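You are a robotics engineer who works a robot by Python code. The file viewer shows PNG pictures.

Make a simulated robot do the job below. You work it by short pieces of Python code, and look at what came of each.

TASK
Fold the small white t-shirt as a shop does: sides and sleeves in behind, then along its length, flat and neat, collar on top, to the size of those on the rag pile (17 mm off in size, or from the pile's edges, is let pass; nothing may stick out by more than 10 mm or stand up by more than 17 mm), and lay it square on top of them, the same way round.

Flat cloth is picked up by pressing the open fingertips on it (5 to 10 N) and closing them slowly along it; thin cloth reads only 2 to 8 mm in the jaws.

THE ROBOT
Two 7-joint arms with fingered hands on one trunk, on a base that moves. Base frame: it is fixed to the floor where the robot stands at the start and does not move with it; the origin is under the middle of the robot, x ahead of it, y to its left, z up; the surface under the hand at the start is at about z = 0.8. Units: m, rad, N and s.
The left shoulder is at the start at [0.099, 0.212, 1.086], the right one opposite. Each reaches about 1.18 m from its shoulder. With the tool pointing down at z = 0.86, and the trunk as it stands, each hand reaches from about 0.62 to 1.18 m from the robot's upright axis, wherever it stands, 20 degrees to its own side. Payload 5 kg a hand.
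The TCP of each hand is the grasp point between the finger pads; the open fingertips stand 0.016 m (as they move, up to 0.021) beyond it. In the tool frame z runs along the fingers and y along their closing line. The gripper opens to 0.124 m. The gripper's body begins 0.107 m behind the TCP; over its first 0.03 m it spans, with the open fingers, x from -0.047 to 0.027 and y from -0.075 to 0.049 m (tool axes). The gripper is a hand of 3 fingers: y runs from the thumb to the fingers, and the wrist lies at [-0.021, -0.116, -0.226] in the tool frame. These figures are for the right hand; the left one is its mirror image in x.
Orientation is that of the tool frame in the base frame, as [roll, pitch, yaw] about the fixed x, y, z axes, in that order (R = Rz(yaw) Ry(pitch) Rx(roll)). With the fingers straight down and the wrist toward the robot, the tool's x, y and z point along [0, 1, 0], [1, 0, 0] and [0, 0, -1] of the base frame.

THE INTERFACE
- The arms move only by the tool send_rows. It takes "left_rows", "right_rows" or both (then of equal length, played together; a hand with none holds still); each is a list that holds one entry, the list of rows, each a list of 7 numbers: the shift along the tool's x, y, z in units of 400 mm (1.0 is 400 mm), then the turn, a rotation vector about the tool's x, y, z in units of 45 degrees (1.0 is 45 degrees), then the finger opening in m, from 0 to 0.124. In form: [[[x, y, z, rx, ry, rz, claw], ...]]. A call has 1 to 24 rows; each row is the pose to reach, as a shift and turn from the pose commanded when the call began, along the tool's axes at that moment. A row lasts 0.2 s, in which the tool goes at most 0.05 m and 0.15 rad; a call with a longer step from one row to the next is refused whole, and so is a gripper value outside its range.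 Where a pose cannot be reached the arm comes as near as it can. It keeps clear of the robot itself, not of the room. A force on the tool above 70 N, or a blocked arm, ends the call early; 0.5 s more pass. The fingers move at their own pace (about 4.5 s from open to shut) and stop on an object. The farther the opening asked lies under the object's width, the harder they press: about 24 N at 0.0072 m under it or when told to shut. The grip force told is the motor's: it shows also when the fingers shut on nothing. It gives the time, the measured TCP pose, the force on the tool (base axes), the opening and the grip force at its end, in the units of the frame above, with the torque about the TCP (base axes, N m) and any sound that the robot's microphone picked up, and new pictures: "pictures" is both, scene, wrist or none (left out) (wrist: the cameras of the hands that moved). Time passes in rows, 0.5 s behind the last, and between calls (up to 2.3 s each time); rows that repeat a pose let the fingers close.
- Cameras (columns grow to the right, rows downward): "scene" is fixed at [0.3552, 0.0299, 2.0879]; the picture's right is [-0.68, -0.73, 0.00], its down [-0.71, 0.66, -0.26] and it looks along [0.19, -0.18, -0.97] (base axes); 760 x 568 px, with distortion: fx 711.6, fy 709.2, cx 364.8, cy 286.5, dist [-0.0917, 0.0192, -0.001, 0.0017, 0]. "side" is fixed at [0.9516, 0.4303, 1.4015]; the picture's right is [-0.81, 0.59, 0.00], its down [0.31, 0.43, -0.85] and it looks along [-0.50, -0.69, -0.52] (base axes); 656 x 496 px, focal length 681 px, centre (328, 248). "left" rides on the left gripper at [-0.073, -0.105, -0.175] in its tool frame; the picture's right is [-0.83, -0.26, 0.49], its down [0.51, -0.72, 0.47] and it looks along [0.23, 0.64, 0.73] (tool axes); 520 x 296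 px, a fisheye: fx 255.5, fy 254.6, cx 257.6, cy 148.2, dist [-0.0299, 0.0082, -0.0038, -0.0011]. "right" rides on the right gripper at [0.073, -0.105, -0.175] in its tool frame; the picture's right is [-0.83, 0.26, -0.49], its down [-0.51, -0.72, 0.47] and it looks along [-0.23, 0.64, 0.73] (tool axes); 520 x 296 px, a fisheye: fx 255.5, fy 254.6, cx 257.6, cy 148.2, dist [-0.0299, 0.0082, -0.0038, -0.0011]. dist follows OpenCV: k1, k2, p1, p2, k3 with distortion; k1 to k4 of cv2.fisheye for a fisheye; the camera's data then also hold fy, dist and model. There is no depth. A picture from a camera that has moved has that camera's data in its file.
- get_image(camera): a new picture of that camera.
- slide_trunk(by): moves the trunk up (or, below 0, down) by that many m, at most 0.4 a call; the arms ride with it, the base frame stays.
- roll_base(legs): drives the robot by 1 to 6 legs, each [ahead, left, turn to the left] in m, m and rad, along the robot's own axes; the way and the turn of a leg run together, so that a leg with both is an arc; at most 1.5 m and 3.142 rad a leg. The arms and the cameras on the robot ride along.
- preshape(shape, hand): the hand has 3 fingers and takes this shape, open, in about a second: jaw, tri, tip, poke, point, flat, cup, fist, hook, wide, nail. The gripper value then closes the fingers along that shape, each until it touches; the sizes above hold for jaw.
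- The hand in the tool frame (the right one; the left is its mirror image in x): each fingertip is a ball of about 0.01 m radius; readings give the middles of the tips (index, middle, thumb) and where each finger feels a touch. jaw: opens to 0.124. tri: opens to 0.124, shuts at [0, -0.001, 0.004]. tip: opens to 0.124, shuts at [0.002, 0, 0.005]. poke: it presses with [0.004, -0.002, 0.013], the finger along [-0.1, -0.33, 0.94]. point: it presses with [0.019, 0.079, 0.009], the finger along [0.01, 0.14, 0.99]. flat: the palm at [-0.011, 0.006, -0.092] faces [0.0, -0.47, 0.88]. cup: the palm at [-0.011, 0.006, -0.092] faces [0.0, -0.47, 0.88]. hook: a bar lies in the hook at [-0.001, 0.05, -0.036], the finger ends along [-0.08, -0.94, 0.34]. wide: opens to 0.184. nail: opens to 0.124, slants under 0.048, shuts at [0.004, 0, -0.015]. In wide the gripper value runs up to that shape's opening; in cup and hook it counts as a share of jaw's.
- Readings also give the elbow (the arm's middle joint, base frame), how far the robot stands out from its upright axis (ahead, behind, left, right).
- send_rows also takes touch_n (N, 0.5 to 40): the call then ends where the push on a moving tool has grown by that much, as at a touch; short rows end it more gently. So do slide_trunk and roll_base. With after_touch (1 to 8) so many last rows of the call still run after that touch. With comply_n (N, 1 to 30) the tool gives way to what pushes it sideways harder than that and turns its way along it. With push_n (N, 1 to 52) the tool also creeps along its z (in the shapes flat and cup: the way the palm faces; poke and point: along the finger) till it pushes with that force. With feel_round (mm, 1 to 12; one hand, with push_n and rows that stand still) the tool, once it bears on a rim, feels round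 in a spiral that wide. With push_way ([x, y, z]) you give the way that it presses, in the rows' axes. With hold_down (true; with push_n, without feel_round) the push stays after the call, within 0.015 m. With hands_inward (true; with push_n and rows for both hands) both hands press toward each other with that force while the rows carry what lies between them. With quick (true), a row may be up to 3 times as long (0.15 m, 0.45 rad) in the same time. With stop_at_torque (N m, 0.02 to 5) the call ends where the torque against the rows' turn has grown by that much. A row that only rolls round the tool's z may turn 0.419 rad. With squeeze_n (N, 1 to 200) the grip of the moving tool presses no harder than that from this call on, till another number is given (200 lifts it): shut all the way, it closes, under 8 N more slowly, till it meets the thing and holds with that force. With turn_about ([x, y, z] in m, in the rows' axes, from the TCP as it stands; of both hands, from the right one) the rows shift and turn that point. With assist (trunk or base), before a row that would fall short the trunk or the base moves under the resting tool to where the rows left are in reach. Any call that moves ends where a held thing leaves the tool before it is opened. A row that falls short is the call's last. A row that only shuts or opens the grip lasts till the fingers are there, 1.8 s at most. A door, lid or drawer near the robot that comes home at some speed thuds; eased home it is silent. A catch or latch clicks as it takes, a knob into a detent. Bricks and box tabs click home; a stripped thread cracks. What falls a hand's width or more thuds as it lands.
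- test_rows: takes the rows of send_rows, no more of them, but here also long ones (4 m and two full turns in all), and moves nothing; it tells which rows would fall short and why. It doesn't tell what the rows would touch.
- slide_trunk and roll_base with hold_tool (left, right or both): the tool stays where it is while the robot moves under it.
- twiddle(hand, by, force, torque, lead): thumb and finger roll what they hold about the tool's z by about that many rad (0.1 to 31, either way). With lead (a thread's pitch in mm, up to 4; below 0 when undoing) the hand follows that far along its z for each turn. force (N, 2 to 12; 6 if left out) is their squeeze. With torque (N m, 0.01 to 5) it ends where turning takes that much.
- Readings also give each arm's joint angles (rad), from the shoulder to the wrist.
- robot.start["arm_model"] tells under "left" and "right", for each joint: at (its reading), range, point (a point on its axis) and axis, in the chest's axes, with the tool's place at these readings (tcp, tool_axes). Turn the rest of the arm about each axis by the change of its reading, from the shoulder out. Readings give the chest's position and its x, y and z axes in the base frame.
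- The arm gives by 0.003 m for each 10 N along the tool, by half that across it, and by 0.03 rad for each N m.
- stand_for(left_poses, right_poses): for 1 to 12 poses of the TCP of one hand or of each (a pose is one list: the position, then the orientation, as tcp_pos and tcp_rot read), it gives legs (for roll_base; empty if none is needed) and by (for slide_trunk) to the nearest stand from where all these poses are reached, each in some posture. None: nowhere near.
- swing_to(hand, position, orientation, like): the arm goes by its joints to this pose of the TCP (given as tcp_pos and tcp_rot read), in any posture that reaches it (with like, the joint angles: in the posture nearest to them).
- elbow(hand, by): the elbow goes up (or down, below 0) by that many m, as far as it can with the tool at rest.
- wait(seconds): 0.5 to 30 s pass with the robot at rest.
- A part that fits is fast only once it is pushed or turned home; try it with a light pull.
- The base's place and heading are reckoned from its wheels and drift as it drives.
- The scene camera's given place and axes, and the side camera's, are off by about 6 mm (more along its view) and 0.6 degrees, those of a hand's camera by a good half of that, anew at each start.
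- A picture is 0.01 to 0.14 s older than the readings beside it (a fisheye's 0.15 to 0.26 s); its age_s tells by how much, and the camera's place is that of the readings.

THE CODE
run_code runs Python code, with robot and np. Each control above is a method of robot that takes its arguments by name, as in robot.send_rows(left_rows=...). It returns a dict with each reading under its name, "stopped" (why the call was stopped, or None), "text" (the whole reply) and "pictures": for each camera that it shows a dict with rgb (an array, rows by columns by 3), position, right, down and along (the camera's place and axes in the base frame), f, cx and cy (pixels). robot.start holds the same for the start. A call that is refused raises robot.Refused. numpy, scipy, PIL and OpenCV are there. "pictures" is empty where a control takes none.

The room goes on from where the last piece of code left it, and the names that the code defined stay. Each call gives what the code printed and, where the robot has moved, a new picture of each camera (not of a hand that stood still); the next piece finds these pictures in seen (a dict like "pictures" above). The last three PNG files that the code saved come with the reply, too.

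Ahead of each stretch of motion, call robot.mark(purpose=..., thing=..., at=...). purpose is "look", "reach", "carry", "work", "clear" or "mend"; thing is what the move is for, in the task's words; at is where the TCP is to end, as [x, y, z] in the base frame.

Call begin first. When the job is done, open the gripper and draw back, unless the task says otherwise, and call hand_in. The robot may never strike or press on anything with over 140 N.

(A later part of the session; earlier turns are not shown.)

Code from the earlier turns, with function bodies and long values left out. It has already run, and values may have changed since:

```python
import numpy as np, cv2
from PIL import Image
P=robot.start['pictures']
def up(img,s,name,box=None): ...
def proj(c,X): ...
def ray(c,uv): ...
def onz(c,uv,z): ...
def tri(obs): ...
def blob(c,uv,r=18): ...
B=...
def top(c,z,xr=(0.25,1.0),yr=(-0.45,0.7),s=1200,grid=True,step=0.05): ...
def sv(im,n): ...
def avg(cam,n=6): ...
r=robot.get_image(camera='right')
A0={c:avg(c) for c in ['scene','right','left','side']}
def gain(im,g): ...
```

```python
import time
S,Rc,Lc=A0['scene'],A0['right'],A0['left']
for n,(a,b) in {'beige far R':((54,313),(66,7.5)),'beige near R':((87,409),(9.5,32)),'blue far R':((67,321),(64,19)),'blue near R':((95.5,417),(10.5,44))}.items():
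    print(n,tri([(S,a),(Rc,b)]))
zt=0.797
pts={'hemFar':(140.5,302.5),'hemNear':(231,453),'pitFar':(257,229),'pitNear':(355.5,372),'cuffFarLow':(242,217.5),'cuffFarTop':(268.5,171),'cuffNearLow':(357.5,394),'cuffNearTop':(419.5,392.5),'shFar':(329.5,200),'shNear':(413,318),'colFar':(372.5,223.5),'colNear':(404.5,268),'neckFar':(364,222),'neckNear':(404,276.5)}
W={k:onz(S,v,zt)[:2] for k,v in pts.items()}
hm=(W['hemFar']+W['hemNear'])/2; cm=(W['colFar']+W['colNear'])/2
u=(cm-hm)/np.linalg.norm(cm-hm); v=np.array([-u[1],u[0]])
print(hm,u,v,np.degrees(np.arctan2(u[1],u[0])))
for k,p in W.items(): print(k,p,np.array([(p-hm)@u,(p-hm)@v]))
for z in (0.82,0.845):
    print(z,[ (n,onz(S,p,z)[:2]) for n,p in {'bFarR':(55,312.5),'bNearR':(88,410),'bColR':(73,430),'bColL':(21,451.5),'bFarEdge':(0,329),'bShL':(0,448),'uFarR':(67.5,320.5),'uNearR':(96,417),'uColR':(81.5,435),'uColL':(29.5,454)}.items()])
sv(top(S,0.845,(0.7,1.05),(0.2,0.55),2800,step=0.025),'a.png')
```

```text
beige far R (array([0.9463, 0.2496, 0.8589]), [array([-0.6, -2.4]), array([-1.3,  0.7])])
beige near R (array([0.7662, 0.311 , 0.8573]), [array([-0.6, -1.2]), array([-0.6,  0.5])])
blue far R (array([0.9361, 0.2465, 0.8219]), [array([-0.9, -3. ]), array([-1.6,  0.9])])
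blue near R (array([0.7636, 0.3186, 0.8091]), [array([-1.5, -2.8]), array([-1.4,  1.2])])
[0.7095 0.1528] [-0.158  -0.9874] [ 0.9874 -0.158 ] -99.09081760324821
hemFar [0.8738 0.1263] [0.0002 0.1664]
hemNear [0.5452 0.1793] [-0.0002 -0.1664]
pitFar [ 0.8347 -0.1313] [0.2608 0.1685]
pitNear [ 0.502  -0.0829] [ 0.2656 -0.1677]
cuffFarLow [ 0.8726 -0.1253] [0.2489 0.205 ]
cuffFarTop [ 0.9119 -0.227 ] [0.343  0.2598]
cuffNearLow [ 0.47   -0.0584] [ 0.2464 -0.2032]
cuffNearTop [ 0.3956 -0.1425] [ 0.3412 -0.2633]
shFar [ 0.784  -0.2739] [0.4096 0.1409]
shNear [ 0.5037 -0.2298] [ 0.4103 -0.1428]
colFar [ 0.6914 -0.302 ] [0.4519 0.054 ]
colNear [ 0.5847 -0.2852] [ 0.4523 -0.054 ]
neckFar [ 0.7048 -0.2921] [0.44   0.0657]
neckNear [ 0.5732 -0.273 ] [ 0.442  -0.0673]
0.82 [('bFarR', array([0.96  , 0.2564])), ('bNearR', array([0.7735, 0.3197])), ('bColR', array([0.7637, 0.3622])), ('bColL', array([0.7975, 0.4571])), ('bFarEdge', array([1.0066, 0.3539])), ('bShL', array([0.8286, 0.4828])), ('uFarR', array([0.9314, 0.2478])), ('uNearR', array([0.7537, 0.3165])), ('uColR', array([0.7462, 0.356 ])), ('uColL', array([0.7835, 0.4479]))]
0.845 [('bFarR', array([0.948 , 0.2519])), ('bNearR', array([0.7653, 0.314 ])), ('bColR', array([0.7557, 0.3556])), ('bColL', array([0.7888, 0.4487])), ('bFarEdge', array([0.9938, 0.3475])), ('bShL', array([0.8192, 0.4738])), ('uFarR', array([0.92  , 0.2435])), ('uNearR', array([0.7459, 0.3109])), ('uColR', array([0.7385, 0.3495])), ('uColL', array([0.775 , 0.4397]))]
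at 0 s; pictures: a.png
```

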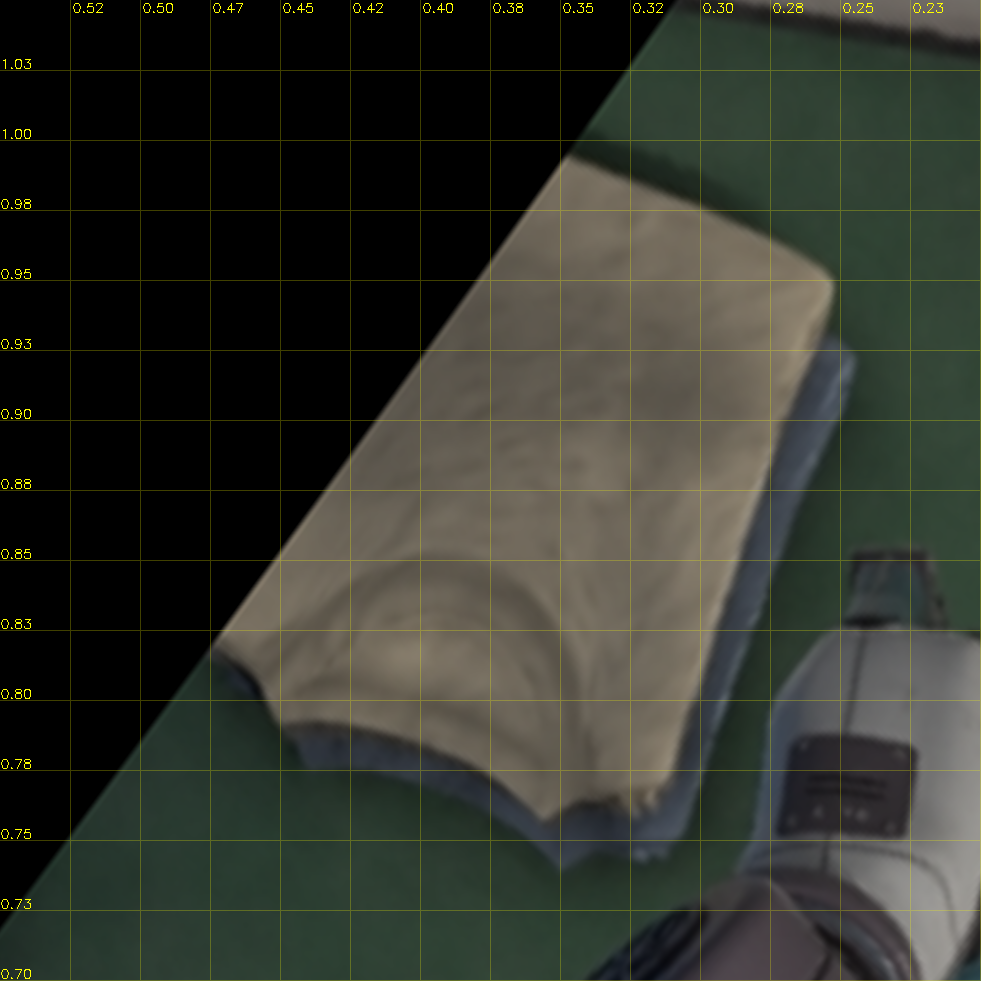

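```python
from scipy.spatial.transform import Rotation as Rot, Slerp
from scipy.optimize import least_squares
AM=robot.start['arm_model']
def fk(h,q):
    m=AM[h]; R=np.eye(3); t=np.zeros(3); pts=[]
    for i in range(7):
        p=np.array(m['point'][i]); a=np.array(m['axis'][i]); a=a/np.linalg.norm(a)
        pts.append(R@p+t)
        Ri=Rot.from_rotvec(a*(q[i]-m['at'][i])).as_matrix()
        t=t+R@(p-Ri@p); R=R@Ri
    return R@np.array(m['tcp'])+t, R@np.array(m['tool_axes']).T, pts
CP=np.array(robot.start['chest position']); CR=np.array(robot.start['chest axes']).T
for h in ('left','right'):
    p,R,pts=fk(h,robot.start[h+'_joint angles']); print(CR@p+CP, (CR@R).round(2).tolist(), [ (CR@x+CP).round(3).tolist() for x in pts])
def TR(yaw,tilt=0,roll=0):
    # yaw: heading of tool y (deg); tilt>0: fingers point along +tool y heading; roll: about heading axis
    R0=np.array([[0,1,0],[1,0,0],[0,0,-1.]]).T
    return Rot.from_euler('z',yaw,degrees=True).as_matrix()@Rot.from_euler('y',-tilt,degrees=True).as_matrix()@Rot.from_euler('x',roll,degrees=True).as_matrix()@R0
def rpy(R): return Rot.from_matrix(R).as_euler('xyz').tolist()
def ik(h,p,R,cp=None,cr=None,q0=None,n=4):
    cp=CP if cp is None else cp; cr=CR if cr is None else cr
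    pl=cr.T@(np.array(p)-cp); Rl=cr.T@R; rg=np.array(AM[h]['range']); mid=rg.mean(1); hw=(rg[:,1]-rg[:,0])/2
    def f(q):
        a,B,pts=fk(h,q)
        return np.r_[(a-pl)*10,Rot.from_matrix(Rl.T@B).as_rotvec()*2,0.01*((q-mid)/hw)**4]
    best=None; rs=np.random.RandomState(0)
    for i in range(n):
        s=np.array(AM[h]['at'] if q0 is None else q0)+(rs.randn(7)*0.5 if i else 0); s=np.clip(s,rg[:,0]+.02,rg[:,1]-.02)
        r=least_squares(f,s,bounds=(rg[:,0],rg[:,1]),max_nfev=60)
        if best is None or r.cost<best.cost: best=r
        if np.linalg.norm(best.fun[:6])<0.005: break
    q=best.x; return np.linalg.norm(best.fun[:6]), np.min(hw-abs(q-mid)), q, cr@fk(h,q)[2][3]+cp
def pose(p,R): return list(map(float,p))+rpy(R)
print(TR(-9,20))
for x in (0.45,0.5,0.55,0.6,0.75,0.9):
  for tilt in (0,30):
    r=robot.stand_for(left_poses=[pose([x+0.03,0.13,0.815],TR(-9,tilt))],right_poses=[pose([x-0.03,-0.25,0.815],TR(-9,tilt))])
    print(x,tilt,r['text'])
```

```text
[0.6679 0.1829 1.0267] [[-0.01, 1.0, -0.0], [1.0, 0.01, 0.0], [0.0, -0.0, -1.0]] [[0.099, 0.128, 1.086], [0.099, 0.212, 1.086], [0.196, 0.308, 1.042], [0.446, 0.517, 0.959], [0.504, 0.424, 1.055], [0.553, 0.203, 1.253], [0.586, 0.203, 1.209]]
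[ 0.5874 -0.378   1.1242] [[0.01, 1.0, 0.0], [1.0, -0.01, -0.0], [-0.0, 0.0, -1.0]] [[0.099, -0.128, 1.086], [0.099, -0.212, 1.086], [0.095, -0.346, 1.136], [0.119, -0.655, 1.267], [0.244, -0.59, 1.306], [0.471, -0.398, 1.349], [0.504, -0.398, 1.306]]
[[ 0.1564  0.9281  0.3378]
 [ 0.9877 -0.147  -0.0535]
 [ 0.      0.342  -0.9397]]
0.45 0 legs: [[-0.15, 0.0, 0.0]]
by: 0.0
0.45 30 legs: []
by: 0.2
0.5 0 legs: []
by: 0.2
0.5 30 legs: []
by: 0.2
0.55 0 legs: [[-0.075, 0.0, 0.0]]
by: 0.0
0.55 30 legs: []
by: 0.2
0.6 0 legs: []
by: 0.0
0.6 30 legs: []
by: 0.1
0.75 0 legs: []
by: 0.0
0.75 30 legs: []
by: 0.0
0.9 0 legs: []
by: 0.0
0.9 30 legs: []
by: 0.0
at 0 s; pictures: scene, side
```

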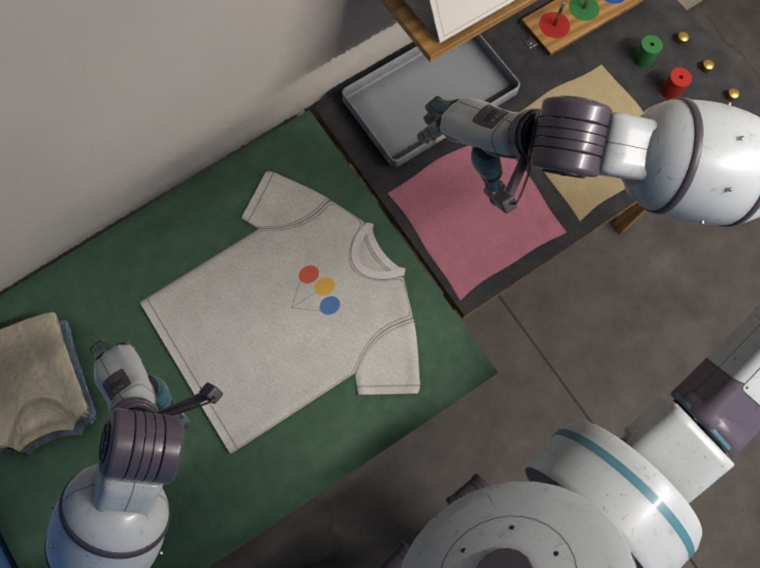

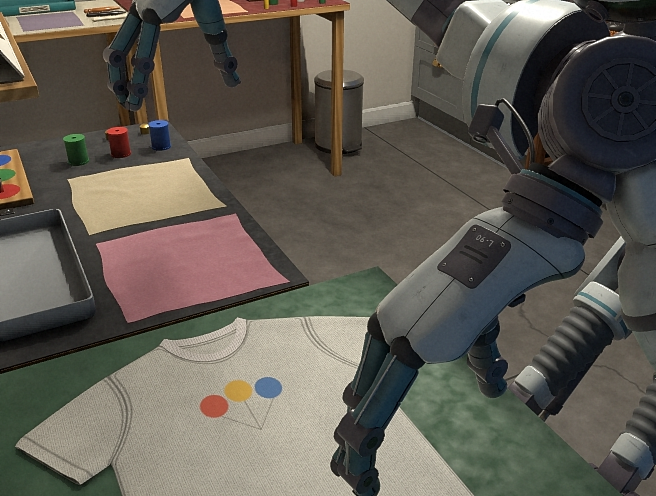

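```python
t0=time.time()
def yawmap(h,pts,cp,cr,tilt=0):
    for p in pts:
        s='';q=None
        for yaw in range(-120,121,20):
            e,m,q,el=ik(h,p,TR(yaw,tilt),cp,cr,None,2)
            s+=('  -- ' if e>0.01 else ' %.2f'%m)
        print(h[0],p,s)
print(' '*22+''.join('%5d'%y for y in range(-120,121,20)))
for dz,pit in ((0,36),(0.2,22)):
    cp=CP+[0,0,dz]; cr=Rot.from_euler('y',pit,degrees=True).as_matrix()
    print(dz)
    yawmap('left',[[0.55,0.15,0.82],[0.8,0.12,0.82],[0.75,-0.2,0.82],[0.8,0.47,0.88]],cp,cr)
    yawmap('right',[[0.5,-0.2,0.82],[0.8,-0.25,0.82],[0.58,0.1,0.82],[0.77,0.33,0.88],[0.95,0.27,1.08]],cp,cr)
print(time.time()-t0)
```

```text
-120 -100  -80  -60  -40  -20    0   20   40   60   80  100  120
0
l [0.55, 0.15, 0.82]  0.44 0.35 0.25 0.15 0.06  --   --   --  0.04 0.12  --   --   -- 
l [0.8, 0.12, 0.82]  0.48 0.64 0.74 0.82 0.71 0.63 0.52 0.39 0.18 0.31 0.27 0.23 0.03
l [0.75, -0.2, 0.82]  0.55 0.62 0.68 0.70 0.67 0.58 0.44 0.36 0.34 0.27 0.19 0.11  -- 
l [0.8, 0.47, 0.88]  0.18 0.33 0.41 0.46 0.55 0.65 0.60 0.48 0.33 0.29 0.21 0.16 0.11
r [0.5, -0.2, 0.82]   --   --   --   --   --   --   --   --   --  0.05 0.15 0.24 0.32
r [0.8, -0.25, 0.82]   --  0.00 0.05 0.13 0.20 0.26 0.34 0.37 0.34 0.38 0.33 0.25 0.17
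r [0.58, 0.1, 0.82]   --   --   --   --   --   --   --   --   --  0.00 0.01 0.00  -- 
r [0.77, 0.33, 0.88]   --   --   --   --   --   --   --   --   --   --   --   --   -- 
r [0.95, 0.27, 1.08]   --   --   --   --   --   --   --   --   --   --   --   --   -- 
0.2
l [0.55, 0.15, 0.82]  0.57 0.49 0.40 0.31 0.23 0.17 0.15 0.16 0.20 0.16 0.00  --   -- 
l [0.8, 0.12, 0.82]  0.59 0.74 0.82 0.89 0.84 0.77 0.74 0.62 0.43 0.15 0.27 0.19 0.00
l [0.75, -0.2, 0.82]  0.50 0.58 0.64 0.67 0.66 0.62 0.56 0.46 0.36 0.22 0.18 0.11  -- 
l [0.8, 0.47, 0.88]  0.33 0.44 0.59 0.72 0.80 0.88 0.85 0.80 0.59 0.41 0.32 0.14 0.24
r [0.5, -0.2, 0.82]   --   --  0.00 0.11 0.05 0.05 0.05 0.08 0.14 0.22 0.31 0.39 0.46
r [0.8, -0.25, 0.82]   --   --   --  0.41 0.47 0.63 0.73 0.78 0.88 0.86 0.67 0.49 0.32
r [0.58, 0.1, 0.82]   --   --   --   --   --   --   --  0.40 0.41 0.47 0.55 0.65 0.76
r [0.77, 0.33, 0.88]   --   --   --   --   --   --   --   --   --   --   --   --   -- 
r [0.95, 0.27, 1.08]   --   --   --   --   --   --   --   --   --   --   --   --   -- 
29.572444200515747
at 0 s; pictures: none, as the robot has not moved
```

```python
H=('left','right')
last=robot.start
def meas(h,r=None):
    r=r or last
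    return np.array(r[h+'_tcp_pos']),Rot.from_euler('xyz',r[h+'_tcp_rot']).as_matrix()
def rep(r,hs=H,tips=False):
    print('t',r.get('t'),'stopped',r['stopped'])
    for h in hs:
        p,R=meas(h,r)
        print(' ',h,p,'yaw %.1f'%np.degrees(np.arctan2(R[1,1],R[0,1])),'z',R[:,2].round(3),'F',r[h+'_force'],'op',r[h+'_opening'],'gf',r[h+'_finger_force'], (r[h+'_fingertips'] if tips else ''))
    ex={k:v for k,v in r.items() if k not in robot.start and k!='pictures'}
    if ex: print('  ',ex)
robot.mark(purpose='reach',thing='small white t-shirt',at=[0.79,0.114,0.82])
last=robot.slide_trunk(by=0.2,hold_tool='both')
print(last['text'])
```

```text
t: 3.5
left_tcp_pos: [0.6673, 0.183, 1.0252]
left_tcp_rot: [-3.136, -0.002, 1.579]
left_force: [-0.1, 0.1, -0.1]
left_torque: [-0.01, -0.02, 0.0]
left_opening: 0.1237
left_finger_force: 0.0
left_shape: jaw
left_fingertips: [[-0.0089, 0.0711, 0.0042], [0.0156, 0.0719, 0.0054], [0.0011, -0.0723, 0.0023]]
left_joint angles: [1.278, 0.845, -0.81, 2.171, 0.733, -1.639, 0.967]
left_elbow: [0.3351, 0.552, 1.087]
right_tcp_pos: [0.5872, -0.3777, 1.1227]
right_tcp_rot: [3.14, 0.003, 1.564]
right_force: [0.2, 0.4, -0.2]
right_torque: [-0.05, 0.01, -0.02]
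right_opening: 0.1237
right_finger_force: 0.0
right_shape: jaw
right_fingertips: [[0.0091, 0.0714, 0.0039], [-0.0159, 0.0722, 0.0042], [0.0, -0.0713, 0.0017]]
right_joint angles: [0.194, 1.89, 0.206, 2.267, 1.269, -0.934, 0.976]
right_elbow: [0.127, -0.664, 1.4301]
trunk travel left (down, up): [-0.475, 0.089]
robot x, y, heading: [0.0011, -0.0023, -0.001]
stands out: [0.76, 0.26, 0.64, 0.76]
chest position: [0.0416, -0.0, 1.292]
chest axes: [[0.9205, 0.0, -0.3907], [0.0, 1.0, 0.0], [0.3907, 0.0, 0.9205]]
at 4 s; pictures: scene, side
```

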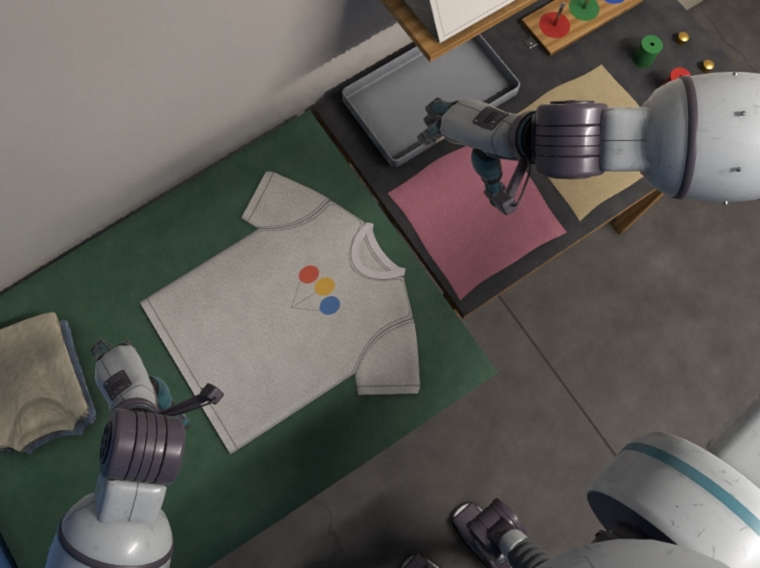

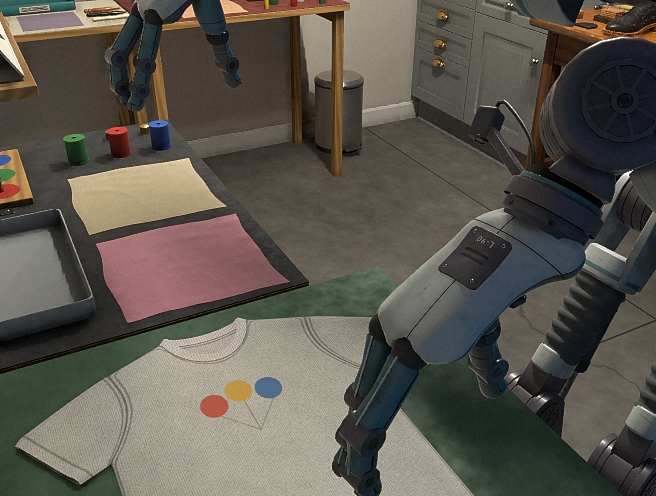

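```python
cmd={h:meas(h)+(0.124,) for h in H}
def torows(h,traj):
    p0,R0=cmd[h][:2]
    return [list(map(float,np.r_[R0.T@(np.array(p)-p0)/0.4, Rot.from_matrix(R0.T@R).as_rotvec()/(np.pi/4), o])) for p,R,o in traj]
def ease(n,kind='both'):
    t=np.arange(1,n+1)/n
    if kind=='both': return 0.5*t+0.5*(3*t*t-2*t**3)
    if kind=='out': return 0.4*t+0.6*np.sin(t*np.pi/2)
    return t
def line(a,b,n,kind='both'):
    sl=Slerp([0,1],Rot.from_matrix([a[1],b[1]]))
    return [(np.array(a[0])+(np.array(b[0])-a[0])*s, sl(min(s,1)).as_matrix(), a[2]+(b[2]-a[2])*s) for s in ease(n,kind)]
def play(tr,test=False,**kw):
    global last
    args={h+'_rows':[torows(h,t)] for h,t in tr.items()}
    if test: return robot.test_rows(**args)['text']
    last=robot.send_rows(**args,**kw)
    for h,t in tr.items():
        if last['stopped'] or 'push_n' in kw:
            p,R=meas(h); cmd[h]=(p,t[-1][1],t[-1][2] if not last['stopped'] else cmd[h][2])
        else: cmd[h]=(np.array(t[-1][0],float),t[-1][1],t[-1][2])
    return last
def SP(a,b,z): return np.r_[hm+a*u+b*v,z]
yaw0=-9.1
gL=SP(0.025,0.088,0.86); gR=SP(0.402,0.088,0.86)
tr={'left':line(cmd['left'],(gL,TR(yaw0),0.055),10),'right':line(cmd['right'],(gR,TR(yaw0),0.055),10)}
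print(play(tr,test=True))
robot.mark(purpose='reach',thing='small white t-shirt',at=gL.tolist())
r=play(tr,pictures='both'); rep(r,tips=True); print(gL,gR); print(r['text'])
```

```text
every row is in reach
left fingertips at the last pose, as now bent (base frame): [[0.862, 0.093, 0.858], [0.866, 0.118, 0.857], [0.722, 0.125, 0.86]]
right fingertips at the last pose, as now bent (base frame): [[0.805, -0.26, 0.858], [0.802, -0.285, 0.857], [0.662, -0.246, 0.86]]
t 6.7 stopped None
  left [0.7935 0.1133 0.8618] yaw -8.9 z [-0.001 -0.004 -1.   ] F [0.1, 0.3, 0.0] op 0.0548 gf 0.0 [[-0.0076, 0.0368, 0.0051], [0.0151, 0.037, 0.0055], [0.0005, -0.0384, 0.0041]]
  right [ 0.7328 -0.2578  0.8615] yaw -9.1 z [ 0.004  0.    -1.   ] F [0.1, 0.2, 0.1] op 0.0545 gf 0.0 [[0.0087, 0.0375, 0.0057], [-0.0148, 0.0375, 0.0046], [-0.0007, -0.0386, 0.0041]]
   {"left joints allow a turn about the tool's z of": [3.491, -1.222], "right joints allow a turn about the tool's z of": [1.571, -2.793]}
[0.7925 0.1142 0.86  ] [ 0.7329 -0.258   0.86  ]
t: 6.7
left_tcp_pos: [0.7935, 0.1133, 0.8618]
left_tcp_rot: [3.142, 0.004, 1.416]
left_force: [0.1, 0.3, 0.0]
left_torque: [-0.05, 0.02, -0.02]
left_opening: 0.0548
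left_finger_force: 0.0
left_shape: jaw
left_fingertips: [[-0.0076, 0.0368, 0.0051], [0.0151, 0.037, 0.0055], [0.0005, -0.0384, 0.0041]]
left_joint angles: [1.225, 0.616, -0.953, 1.717, 0.581, -1.26, 0.73]
left_elbow: [0.3731, 0.464, 1.024]
right_tcp_pos: [0.7328, -0.2578, 0.8615]
right_tcp_rot: [3.138, -0.001, 1.412]
right_force: [0.1, 0.2, 0.1]
right_torque: [-0.04, 0.03, -0.01]
right_opening: 0.0545
right_finger_force: 0.0
right_shape: jaw
right_fingertips: [[0.0087, 0.0375, 0.0057], [-0.0148, 0.0375, 0.0046], [-0.0007, -0.0386, 0.0041]]
right_joint angles: [-0.829, 2.388, 0.637, 1.909, 0.7, -0.791, 1.824]
right_elbow: [0.4122, -0.5239, 1.3799]
left joints allow a turn about the tool's z of: [3.491, -1.222]
right joints allow a turn about the tool's z of: [1.571, -2.793]
trunk travel left (down, up): [-0.475, 0.089]
robot x, y, heading: [0.0011, -0.0023, -0.001]
stands out: [0.88, 0.26, 0.56, 0.62]
chest position: [0.0411, -0.0001, 1.2927]
chest axes: [[0.9212, 0.0, -0.3892], [0.0, 1.0, 0.0], [0.3892, 0.0, 0.9212]]
at 7 s; pictures: scene, right, left, side
```

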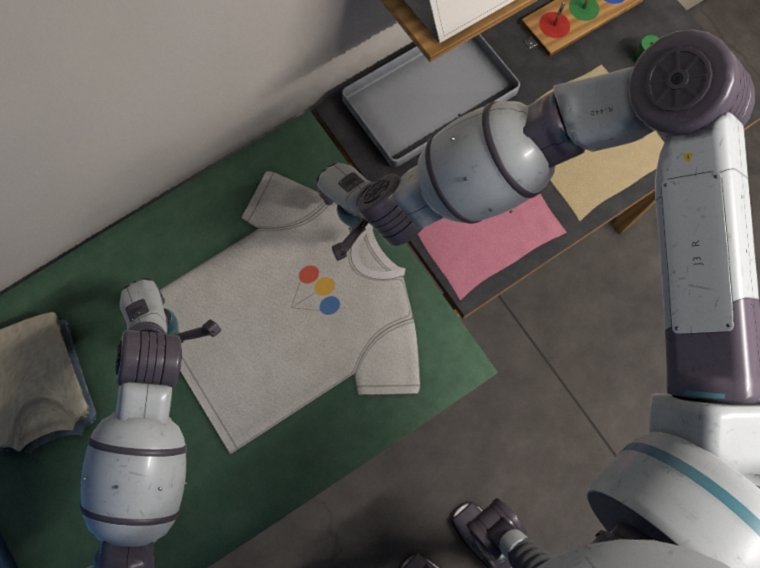

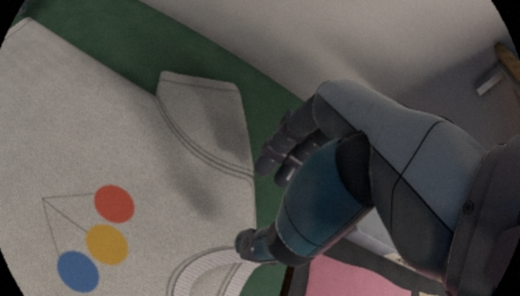

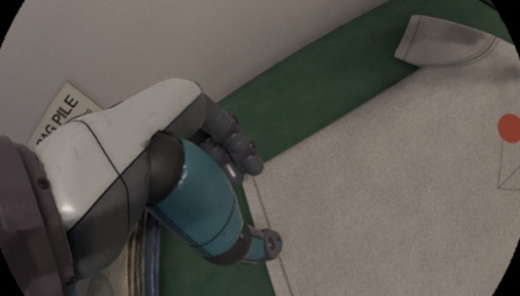

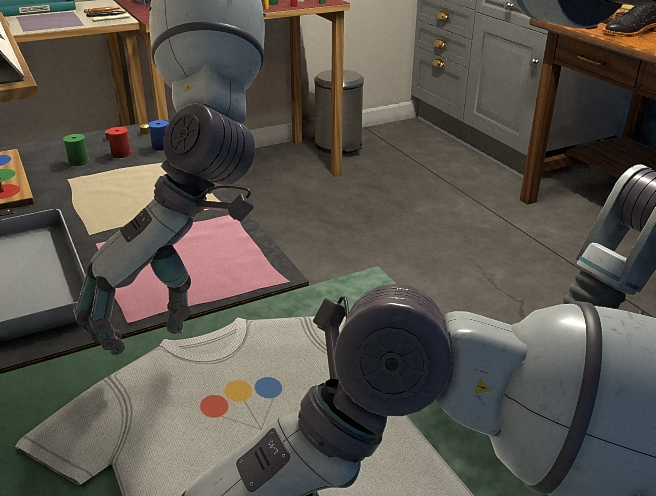

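```python
A1={c:avg(c,4) for c in ['scene','right','left','side']}
def tipsW(h,r=None):
    r=r or last; p,R=meas(h,r); return np.array(r[h+'_fingertips'])@R.T+p
def over(c,pts,s=3,g=1.4,box=None,col=(255,0,0)):
    im=cv2.resize(gain(c['rgb'],g),None,fx=s,fy=s,interpolation=cv2.INTER_CUBIC)
    if len(pts):
      for uv in proj(c,pts):
        if abs(uv).max()<5000: cv2.circle(im,(int((uv[0]+.5)*s),int((uv[1]+.5)*s)),4,col,-1)
    if box: im=im[box[1]*s:box[3]*s,box[0]*s:box[2]*s]
    return im
Wp=np.array([np.r_[p,zt] for p in W.values()])
sv(over(A1['left'],np.r_[Wp,tipsW('left'),[SP(0.025,0.088,zt)]]),'a.png')
sv(over(A1['right'],np.r_[Wp,tipsW('right'),[SP(0.402,0.088,zt)]]),'b.png')
sv(over(A1['side'],np.r_[Wp,tipsW('right'),[SP(0.402,0.088,zt)]],g=1.1,box=(0,200,400,496)),'c.png')
for k,uv in {'red':(114,204),'yel':(107,244),'blu':(78,271)}.items():
    b=blob(A1['right'],uv,24); print(k,onz(A1['right'],b,zt),onz(S,blob(S,B[k]['scene']),zt), tri([(A1['right'],b),(A0['right'],blob(A0['right'],B[k]['right']))]))
```

```text
red [ 0.7059 -0.1407  0.797 ] [ 0.6996 -0.1442  0.797 ] (array([ 0.7074, -0.1409,  0.7944]), [array([ 0.8, -0.5]), array([-0.3,  0.1])])
yel [ 0.6671 -0.1466  0.797 ] [ 0.662  -0.1504  0.797 ] (array([ 0.6676, -0.1478,  0.7997]), [array([ 1.2, -0.4]), array([-0.5,  0. ])])
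blu [ 0.6324 -0.1283  0.797 ] [ 0.6278 -0.1325  0.797 ] (array([ 0.633 , -0.1297,  0.7995]), [array([ 1.2, -0.1]), array([-0.5, -0.1])])
at 7 s; pictures: a.png, b.png, c.png
```

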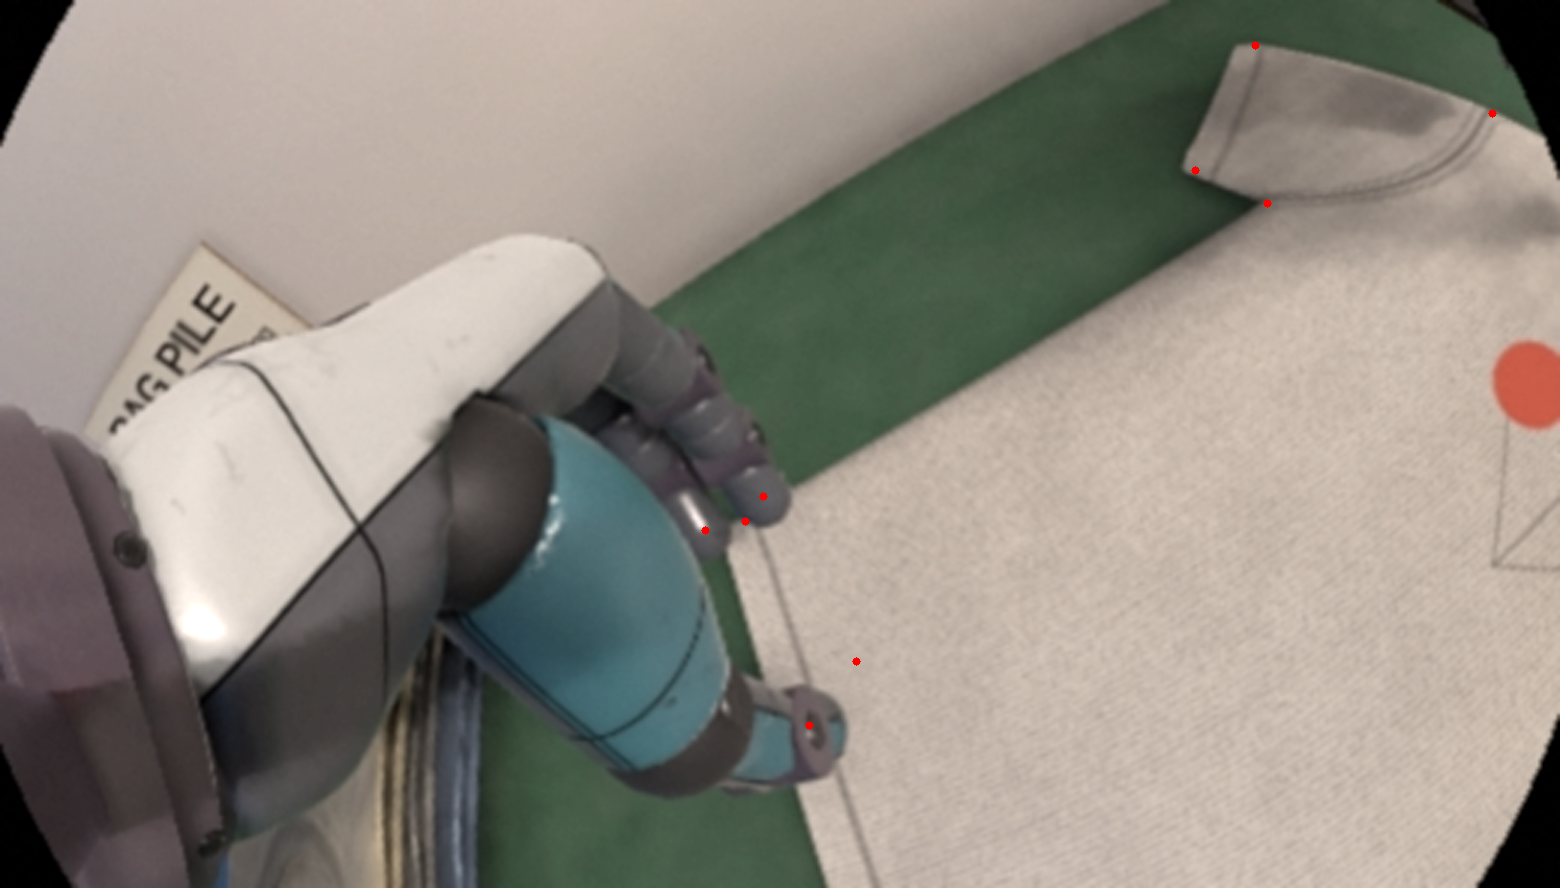

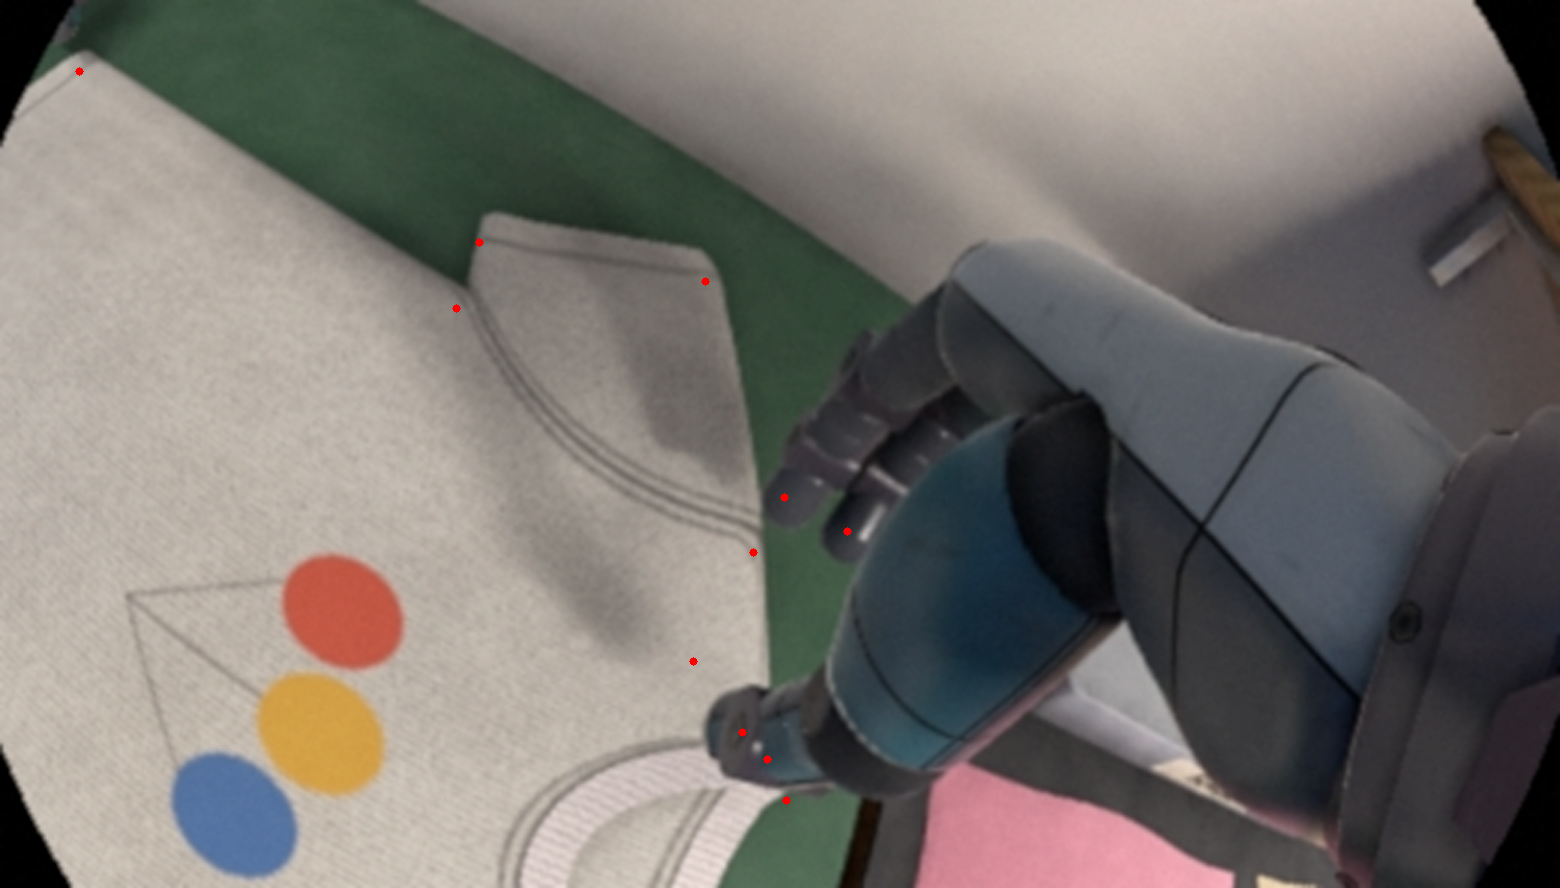

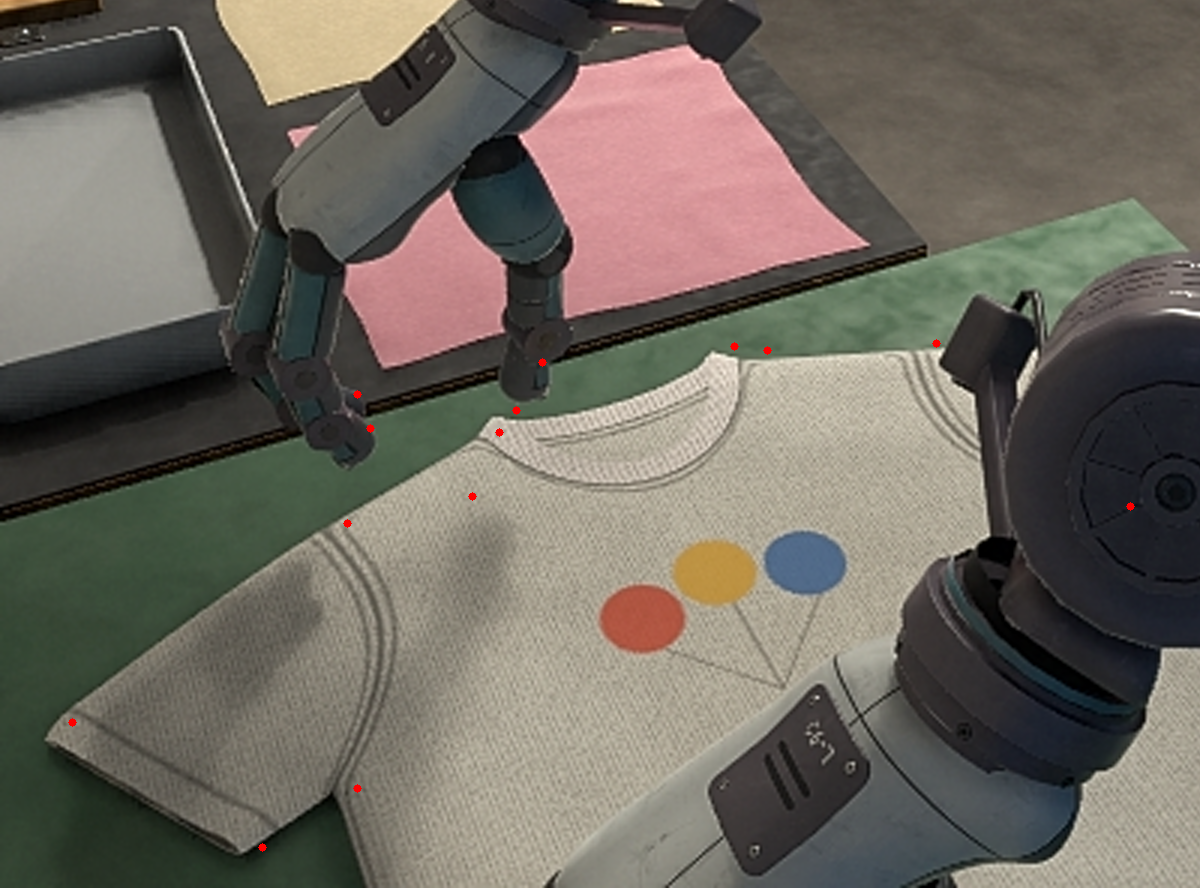

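```python
gL=SP(0.025,0.088,0.824)+[0.000,0.004,0]; gR=SP(0.402,0.088,0.824)+[0.005,0.002,0]
robot.mark(purpose='reach',thing='small white t-shirt',at=gL.tolist())
r=play({'left':line(cmd['left'],(gL,TR(yaw0),0.055),3,'out'),'right':line(cmd['right'],(gR,TR(yaw0),0.055),3,'out')}); rep(r)
r=play({h:[cmd[h]]*8 for h in H},push_n=7); rep(r,tips=True); print(r['text'])
```

```text
t 8.5 stopped None
  left [0.7932 0.1175 0.8255] yaw -8.9 z [-0.001 -0.004 -1.   ] F [0.2, 0.3, 0.1] op 0.0551 gf 0.1 
  right [ 0.7381 -0.2555  0.8257] yaw -9.1 z [ 0.004  0.    -1.   ] F [0.1, 0.2, 0.3] op 0.0545 gf 0.0 
   {"left joints allow a turn about the tool's z of": [3.491, -2.269], "right joints allow a turn about the tool's z of": [1.222, -2.443]}
t 10.6 stopped None
  left [0.7931 0.1177 0.819 ] yaw -8.9 z [-0.001 -0.005 -1.   ] F [-0.1, -0.5, 6.7] op 0.0551 gf 0.0 [[-0.009, 0.0367, 0.0049], [0.0164, 0.0368, 0.0046], [0.0005, -0.0384, 0.0041]]
  right [ 0.7381 -0.2552  0.8203] yaw -9.0 z [ 0.006  0.    -1.   ] F [-0.2, -0.3, 6.5] op 0.0535 gf 0.2 [[0.0093, 0.0361, 0.0066], [-0.0158, 0.0365, 0.0051], [-0.0007, -0.0386, 0.0041]]
   {'left_mean force': [0.22, -0.33, 4.66], 'right_mean force': [-0.01, -0.4, 5.02], "left joints allow a turn about the tool's z of": [3.491, -1.396], "right joints allow a turn about the tool's z of": [1.222, -2.443]}
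t: 10.6
left_tcp_pos: [0.7931, 0.1177, 0.819]
left_tcp_rot: [3.142, 0.005, 1.416]
left_force: [-0.1, -0.5, 6.7]
left_mean force: [0.22, -0.33, 4.66]
left_torque: [0.01, 0.21, 0.02]
left_opening: 0.0551
left_finger_force: 0.0
left_shape: jaw
left_fingertips: [[-0.009, 0.0367, 0.0049], [0.0164, 0.0368, 0.0046], [0.0005, -0.0384, 0.0041]]
left_joint angles: [1.178, 0.607, -0.96, 1.672, 0.545, -1.194, 0.723]
left_elbow: [0.362, 0.4608, 1.0081]
right_tcp_pos: [0.7381, -0.2552, 0.8203]
right_tcp_rot: [3.136, -0.001, 1.414]
right_force: [-0.2, -0.3, 6.5]
right_mean force: [-0.01, -0.4, 5.02]
right_torque: [-0.03, 0.01, 0.01]
right_opening: 0.0535
right_finger_force: 0.2
right_shape: jaw
right_fingertips: [[0.0093, 0.0361, 0.0066], [-0.0158, 0.0365, 0.0051], [-0.0007, -0.0386, 0.0041]]
right_joint angles: [-0.92, 2.412, 0.658, 1.85, 0.634, -0.778, 1.869]
right_elbow: [0.4259, -0.5139, 1.3499]
left joints allow a turn about the tool's z of: [3.491, -1.396]
right joints allow a turn about the tool's z of: [1.222, -2.443]
trunk travel left (down, up): [-0.475, 0.089]
robot x, y, heading: [0.0011, -0.0023, -0.001]
stands out: [0.88, 0.26, 0.56, 0.61]
chest position: [0.0401, -0.0001, 1.2928]
chest axes: [[0.9215, 0.0, -0.3883], [0.0, 1.0, 0.0], [0.3883, 0.0, 0.9215]]
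at 11 s; pictures: scene, right, left, side
```

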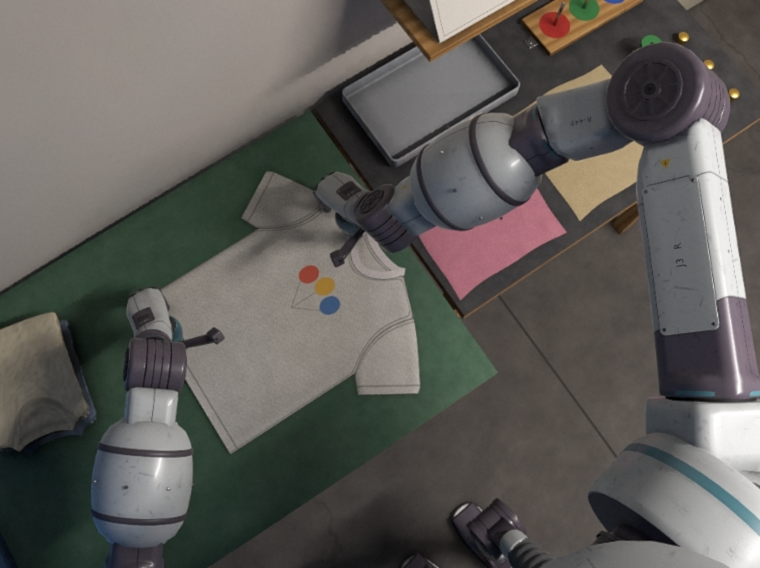

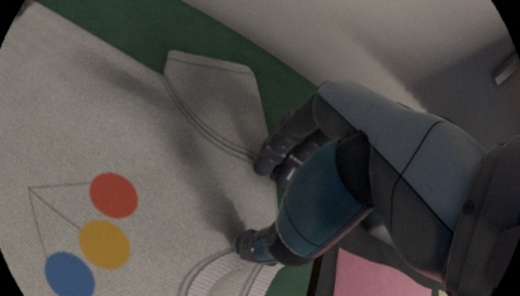

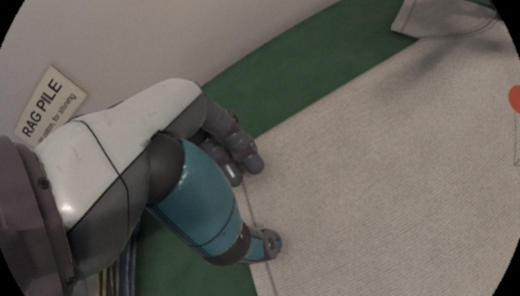

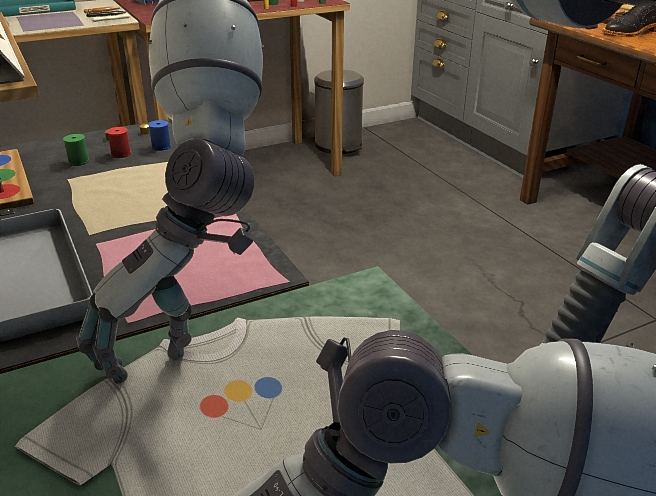

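```python
def shut(hs,o0,n=14,push=7,**kw):
    os=list(np.linspace(o0,0,n+1)[1:])+[0,0,0]
    return play({h:[(cmd[h][0],cmd[h][1],o) for o in os] for h in hs},push_n=push,**kw)
robot.mark(purpose='work',thing='small white t-shirt',at=cmd['left'][0].tolist())
r=shut(H,0.055); rep(r,tips=True)
def views(names=('left','right','side'),g=1.5):
    for n,f in zip(names,'abc'):
        c=avg(n,3); up(gain(c['rgb'],g if n in H else 1.1),3 if n in H else 2,f+'.png')
views()
```

```text
t 19.0 stopped None
  left [0.7935 0.1177 0.8176] yaw -9.3 z [ 0.01  -0.002 -1.   ] F [-0.7, 0.4, 8.7] op 0.0057 gf 23.7 [[-0.0093, 0.0106, 0.0054], [0.0152, 0.0104, 0.0037], [-0.001, -0.0074, 0.0027]]
  right [ 0.738  -0.2557  0.8181] yaw -9.1 z [ 0.009  0.003 -1.   ] F [0.0, -0.5, 7.2] op 0.01 gf 23.8 [[0.0088, 0.0115, 0.0039], [-0.0147, 0.0121, 0.003], [0.0023, -0.0083, 0.0012]]
   {'left_mean force': [0.24, -0.24, 6.85], 'right_mean force': [0.47, 0.12, 6.73], 'right_touch': [[0.0141, 0.0124, 0.0144], None, None], "left joints allow a turn about the tool's z of": [3.316, -1.396], "right joints allow a turn about the tool's z of": [1.222, -2.443]}
at 19 s; pictures: scene, right, left, side, a.png, b.png, c.png
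```

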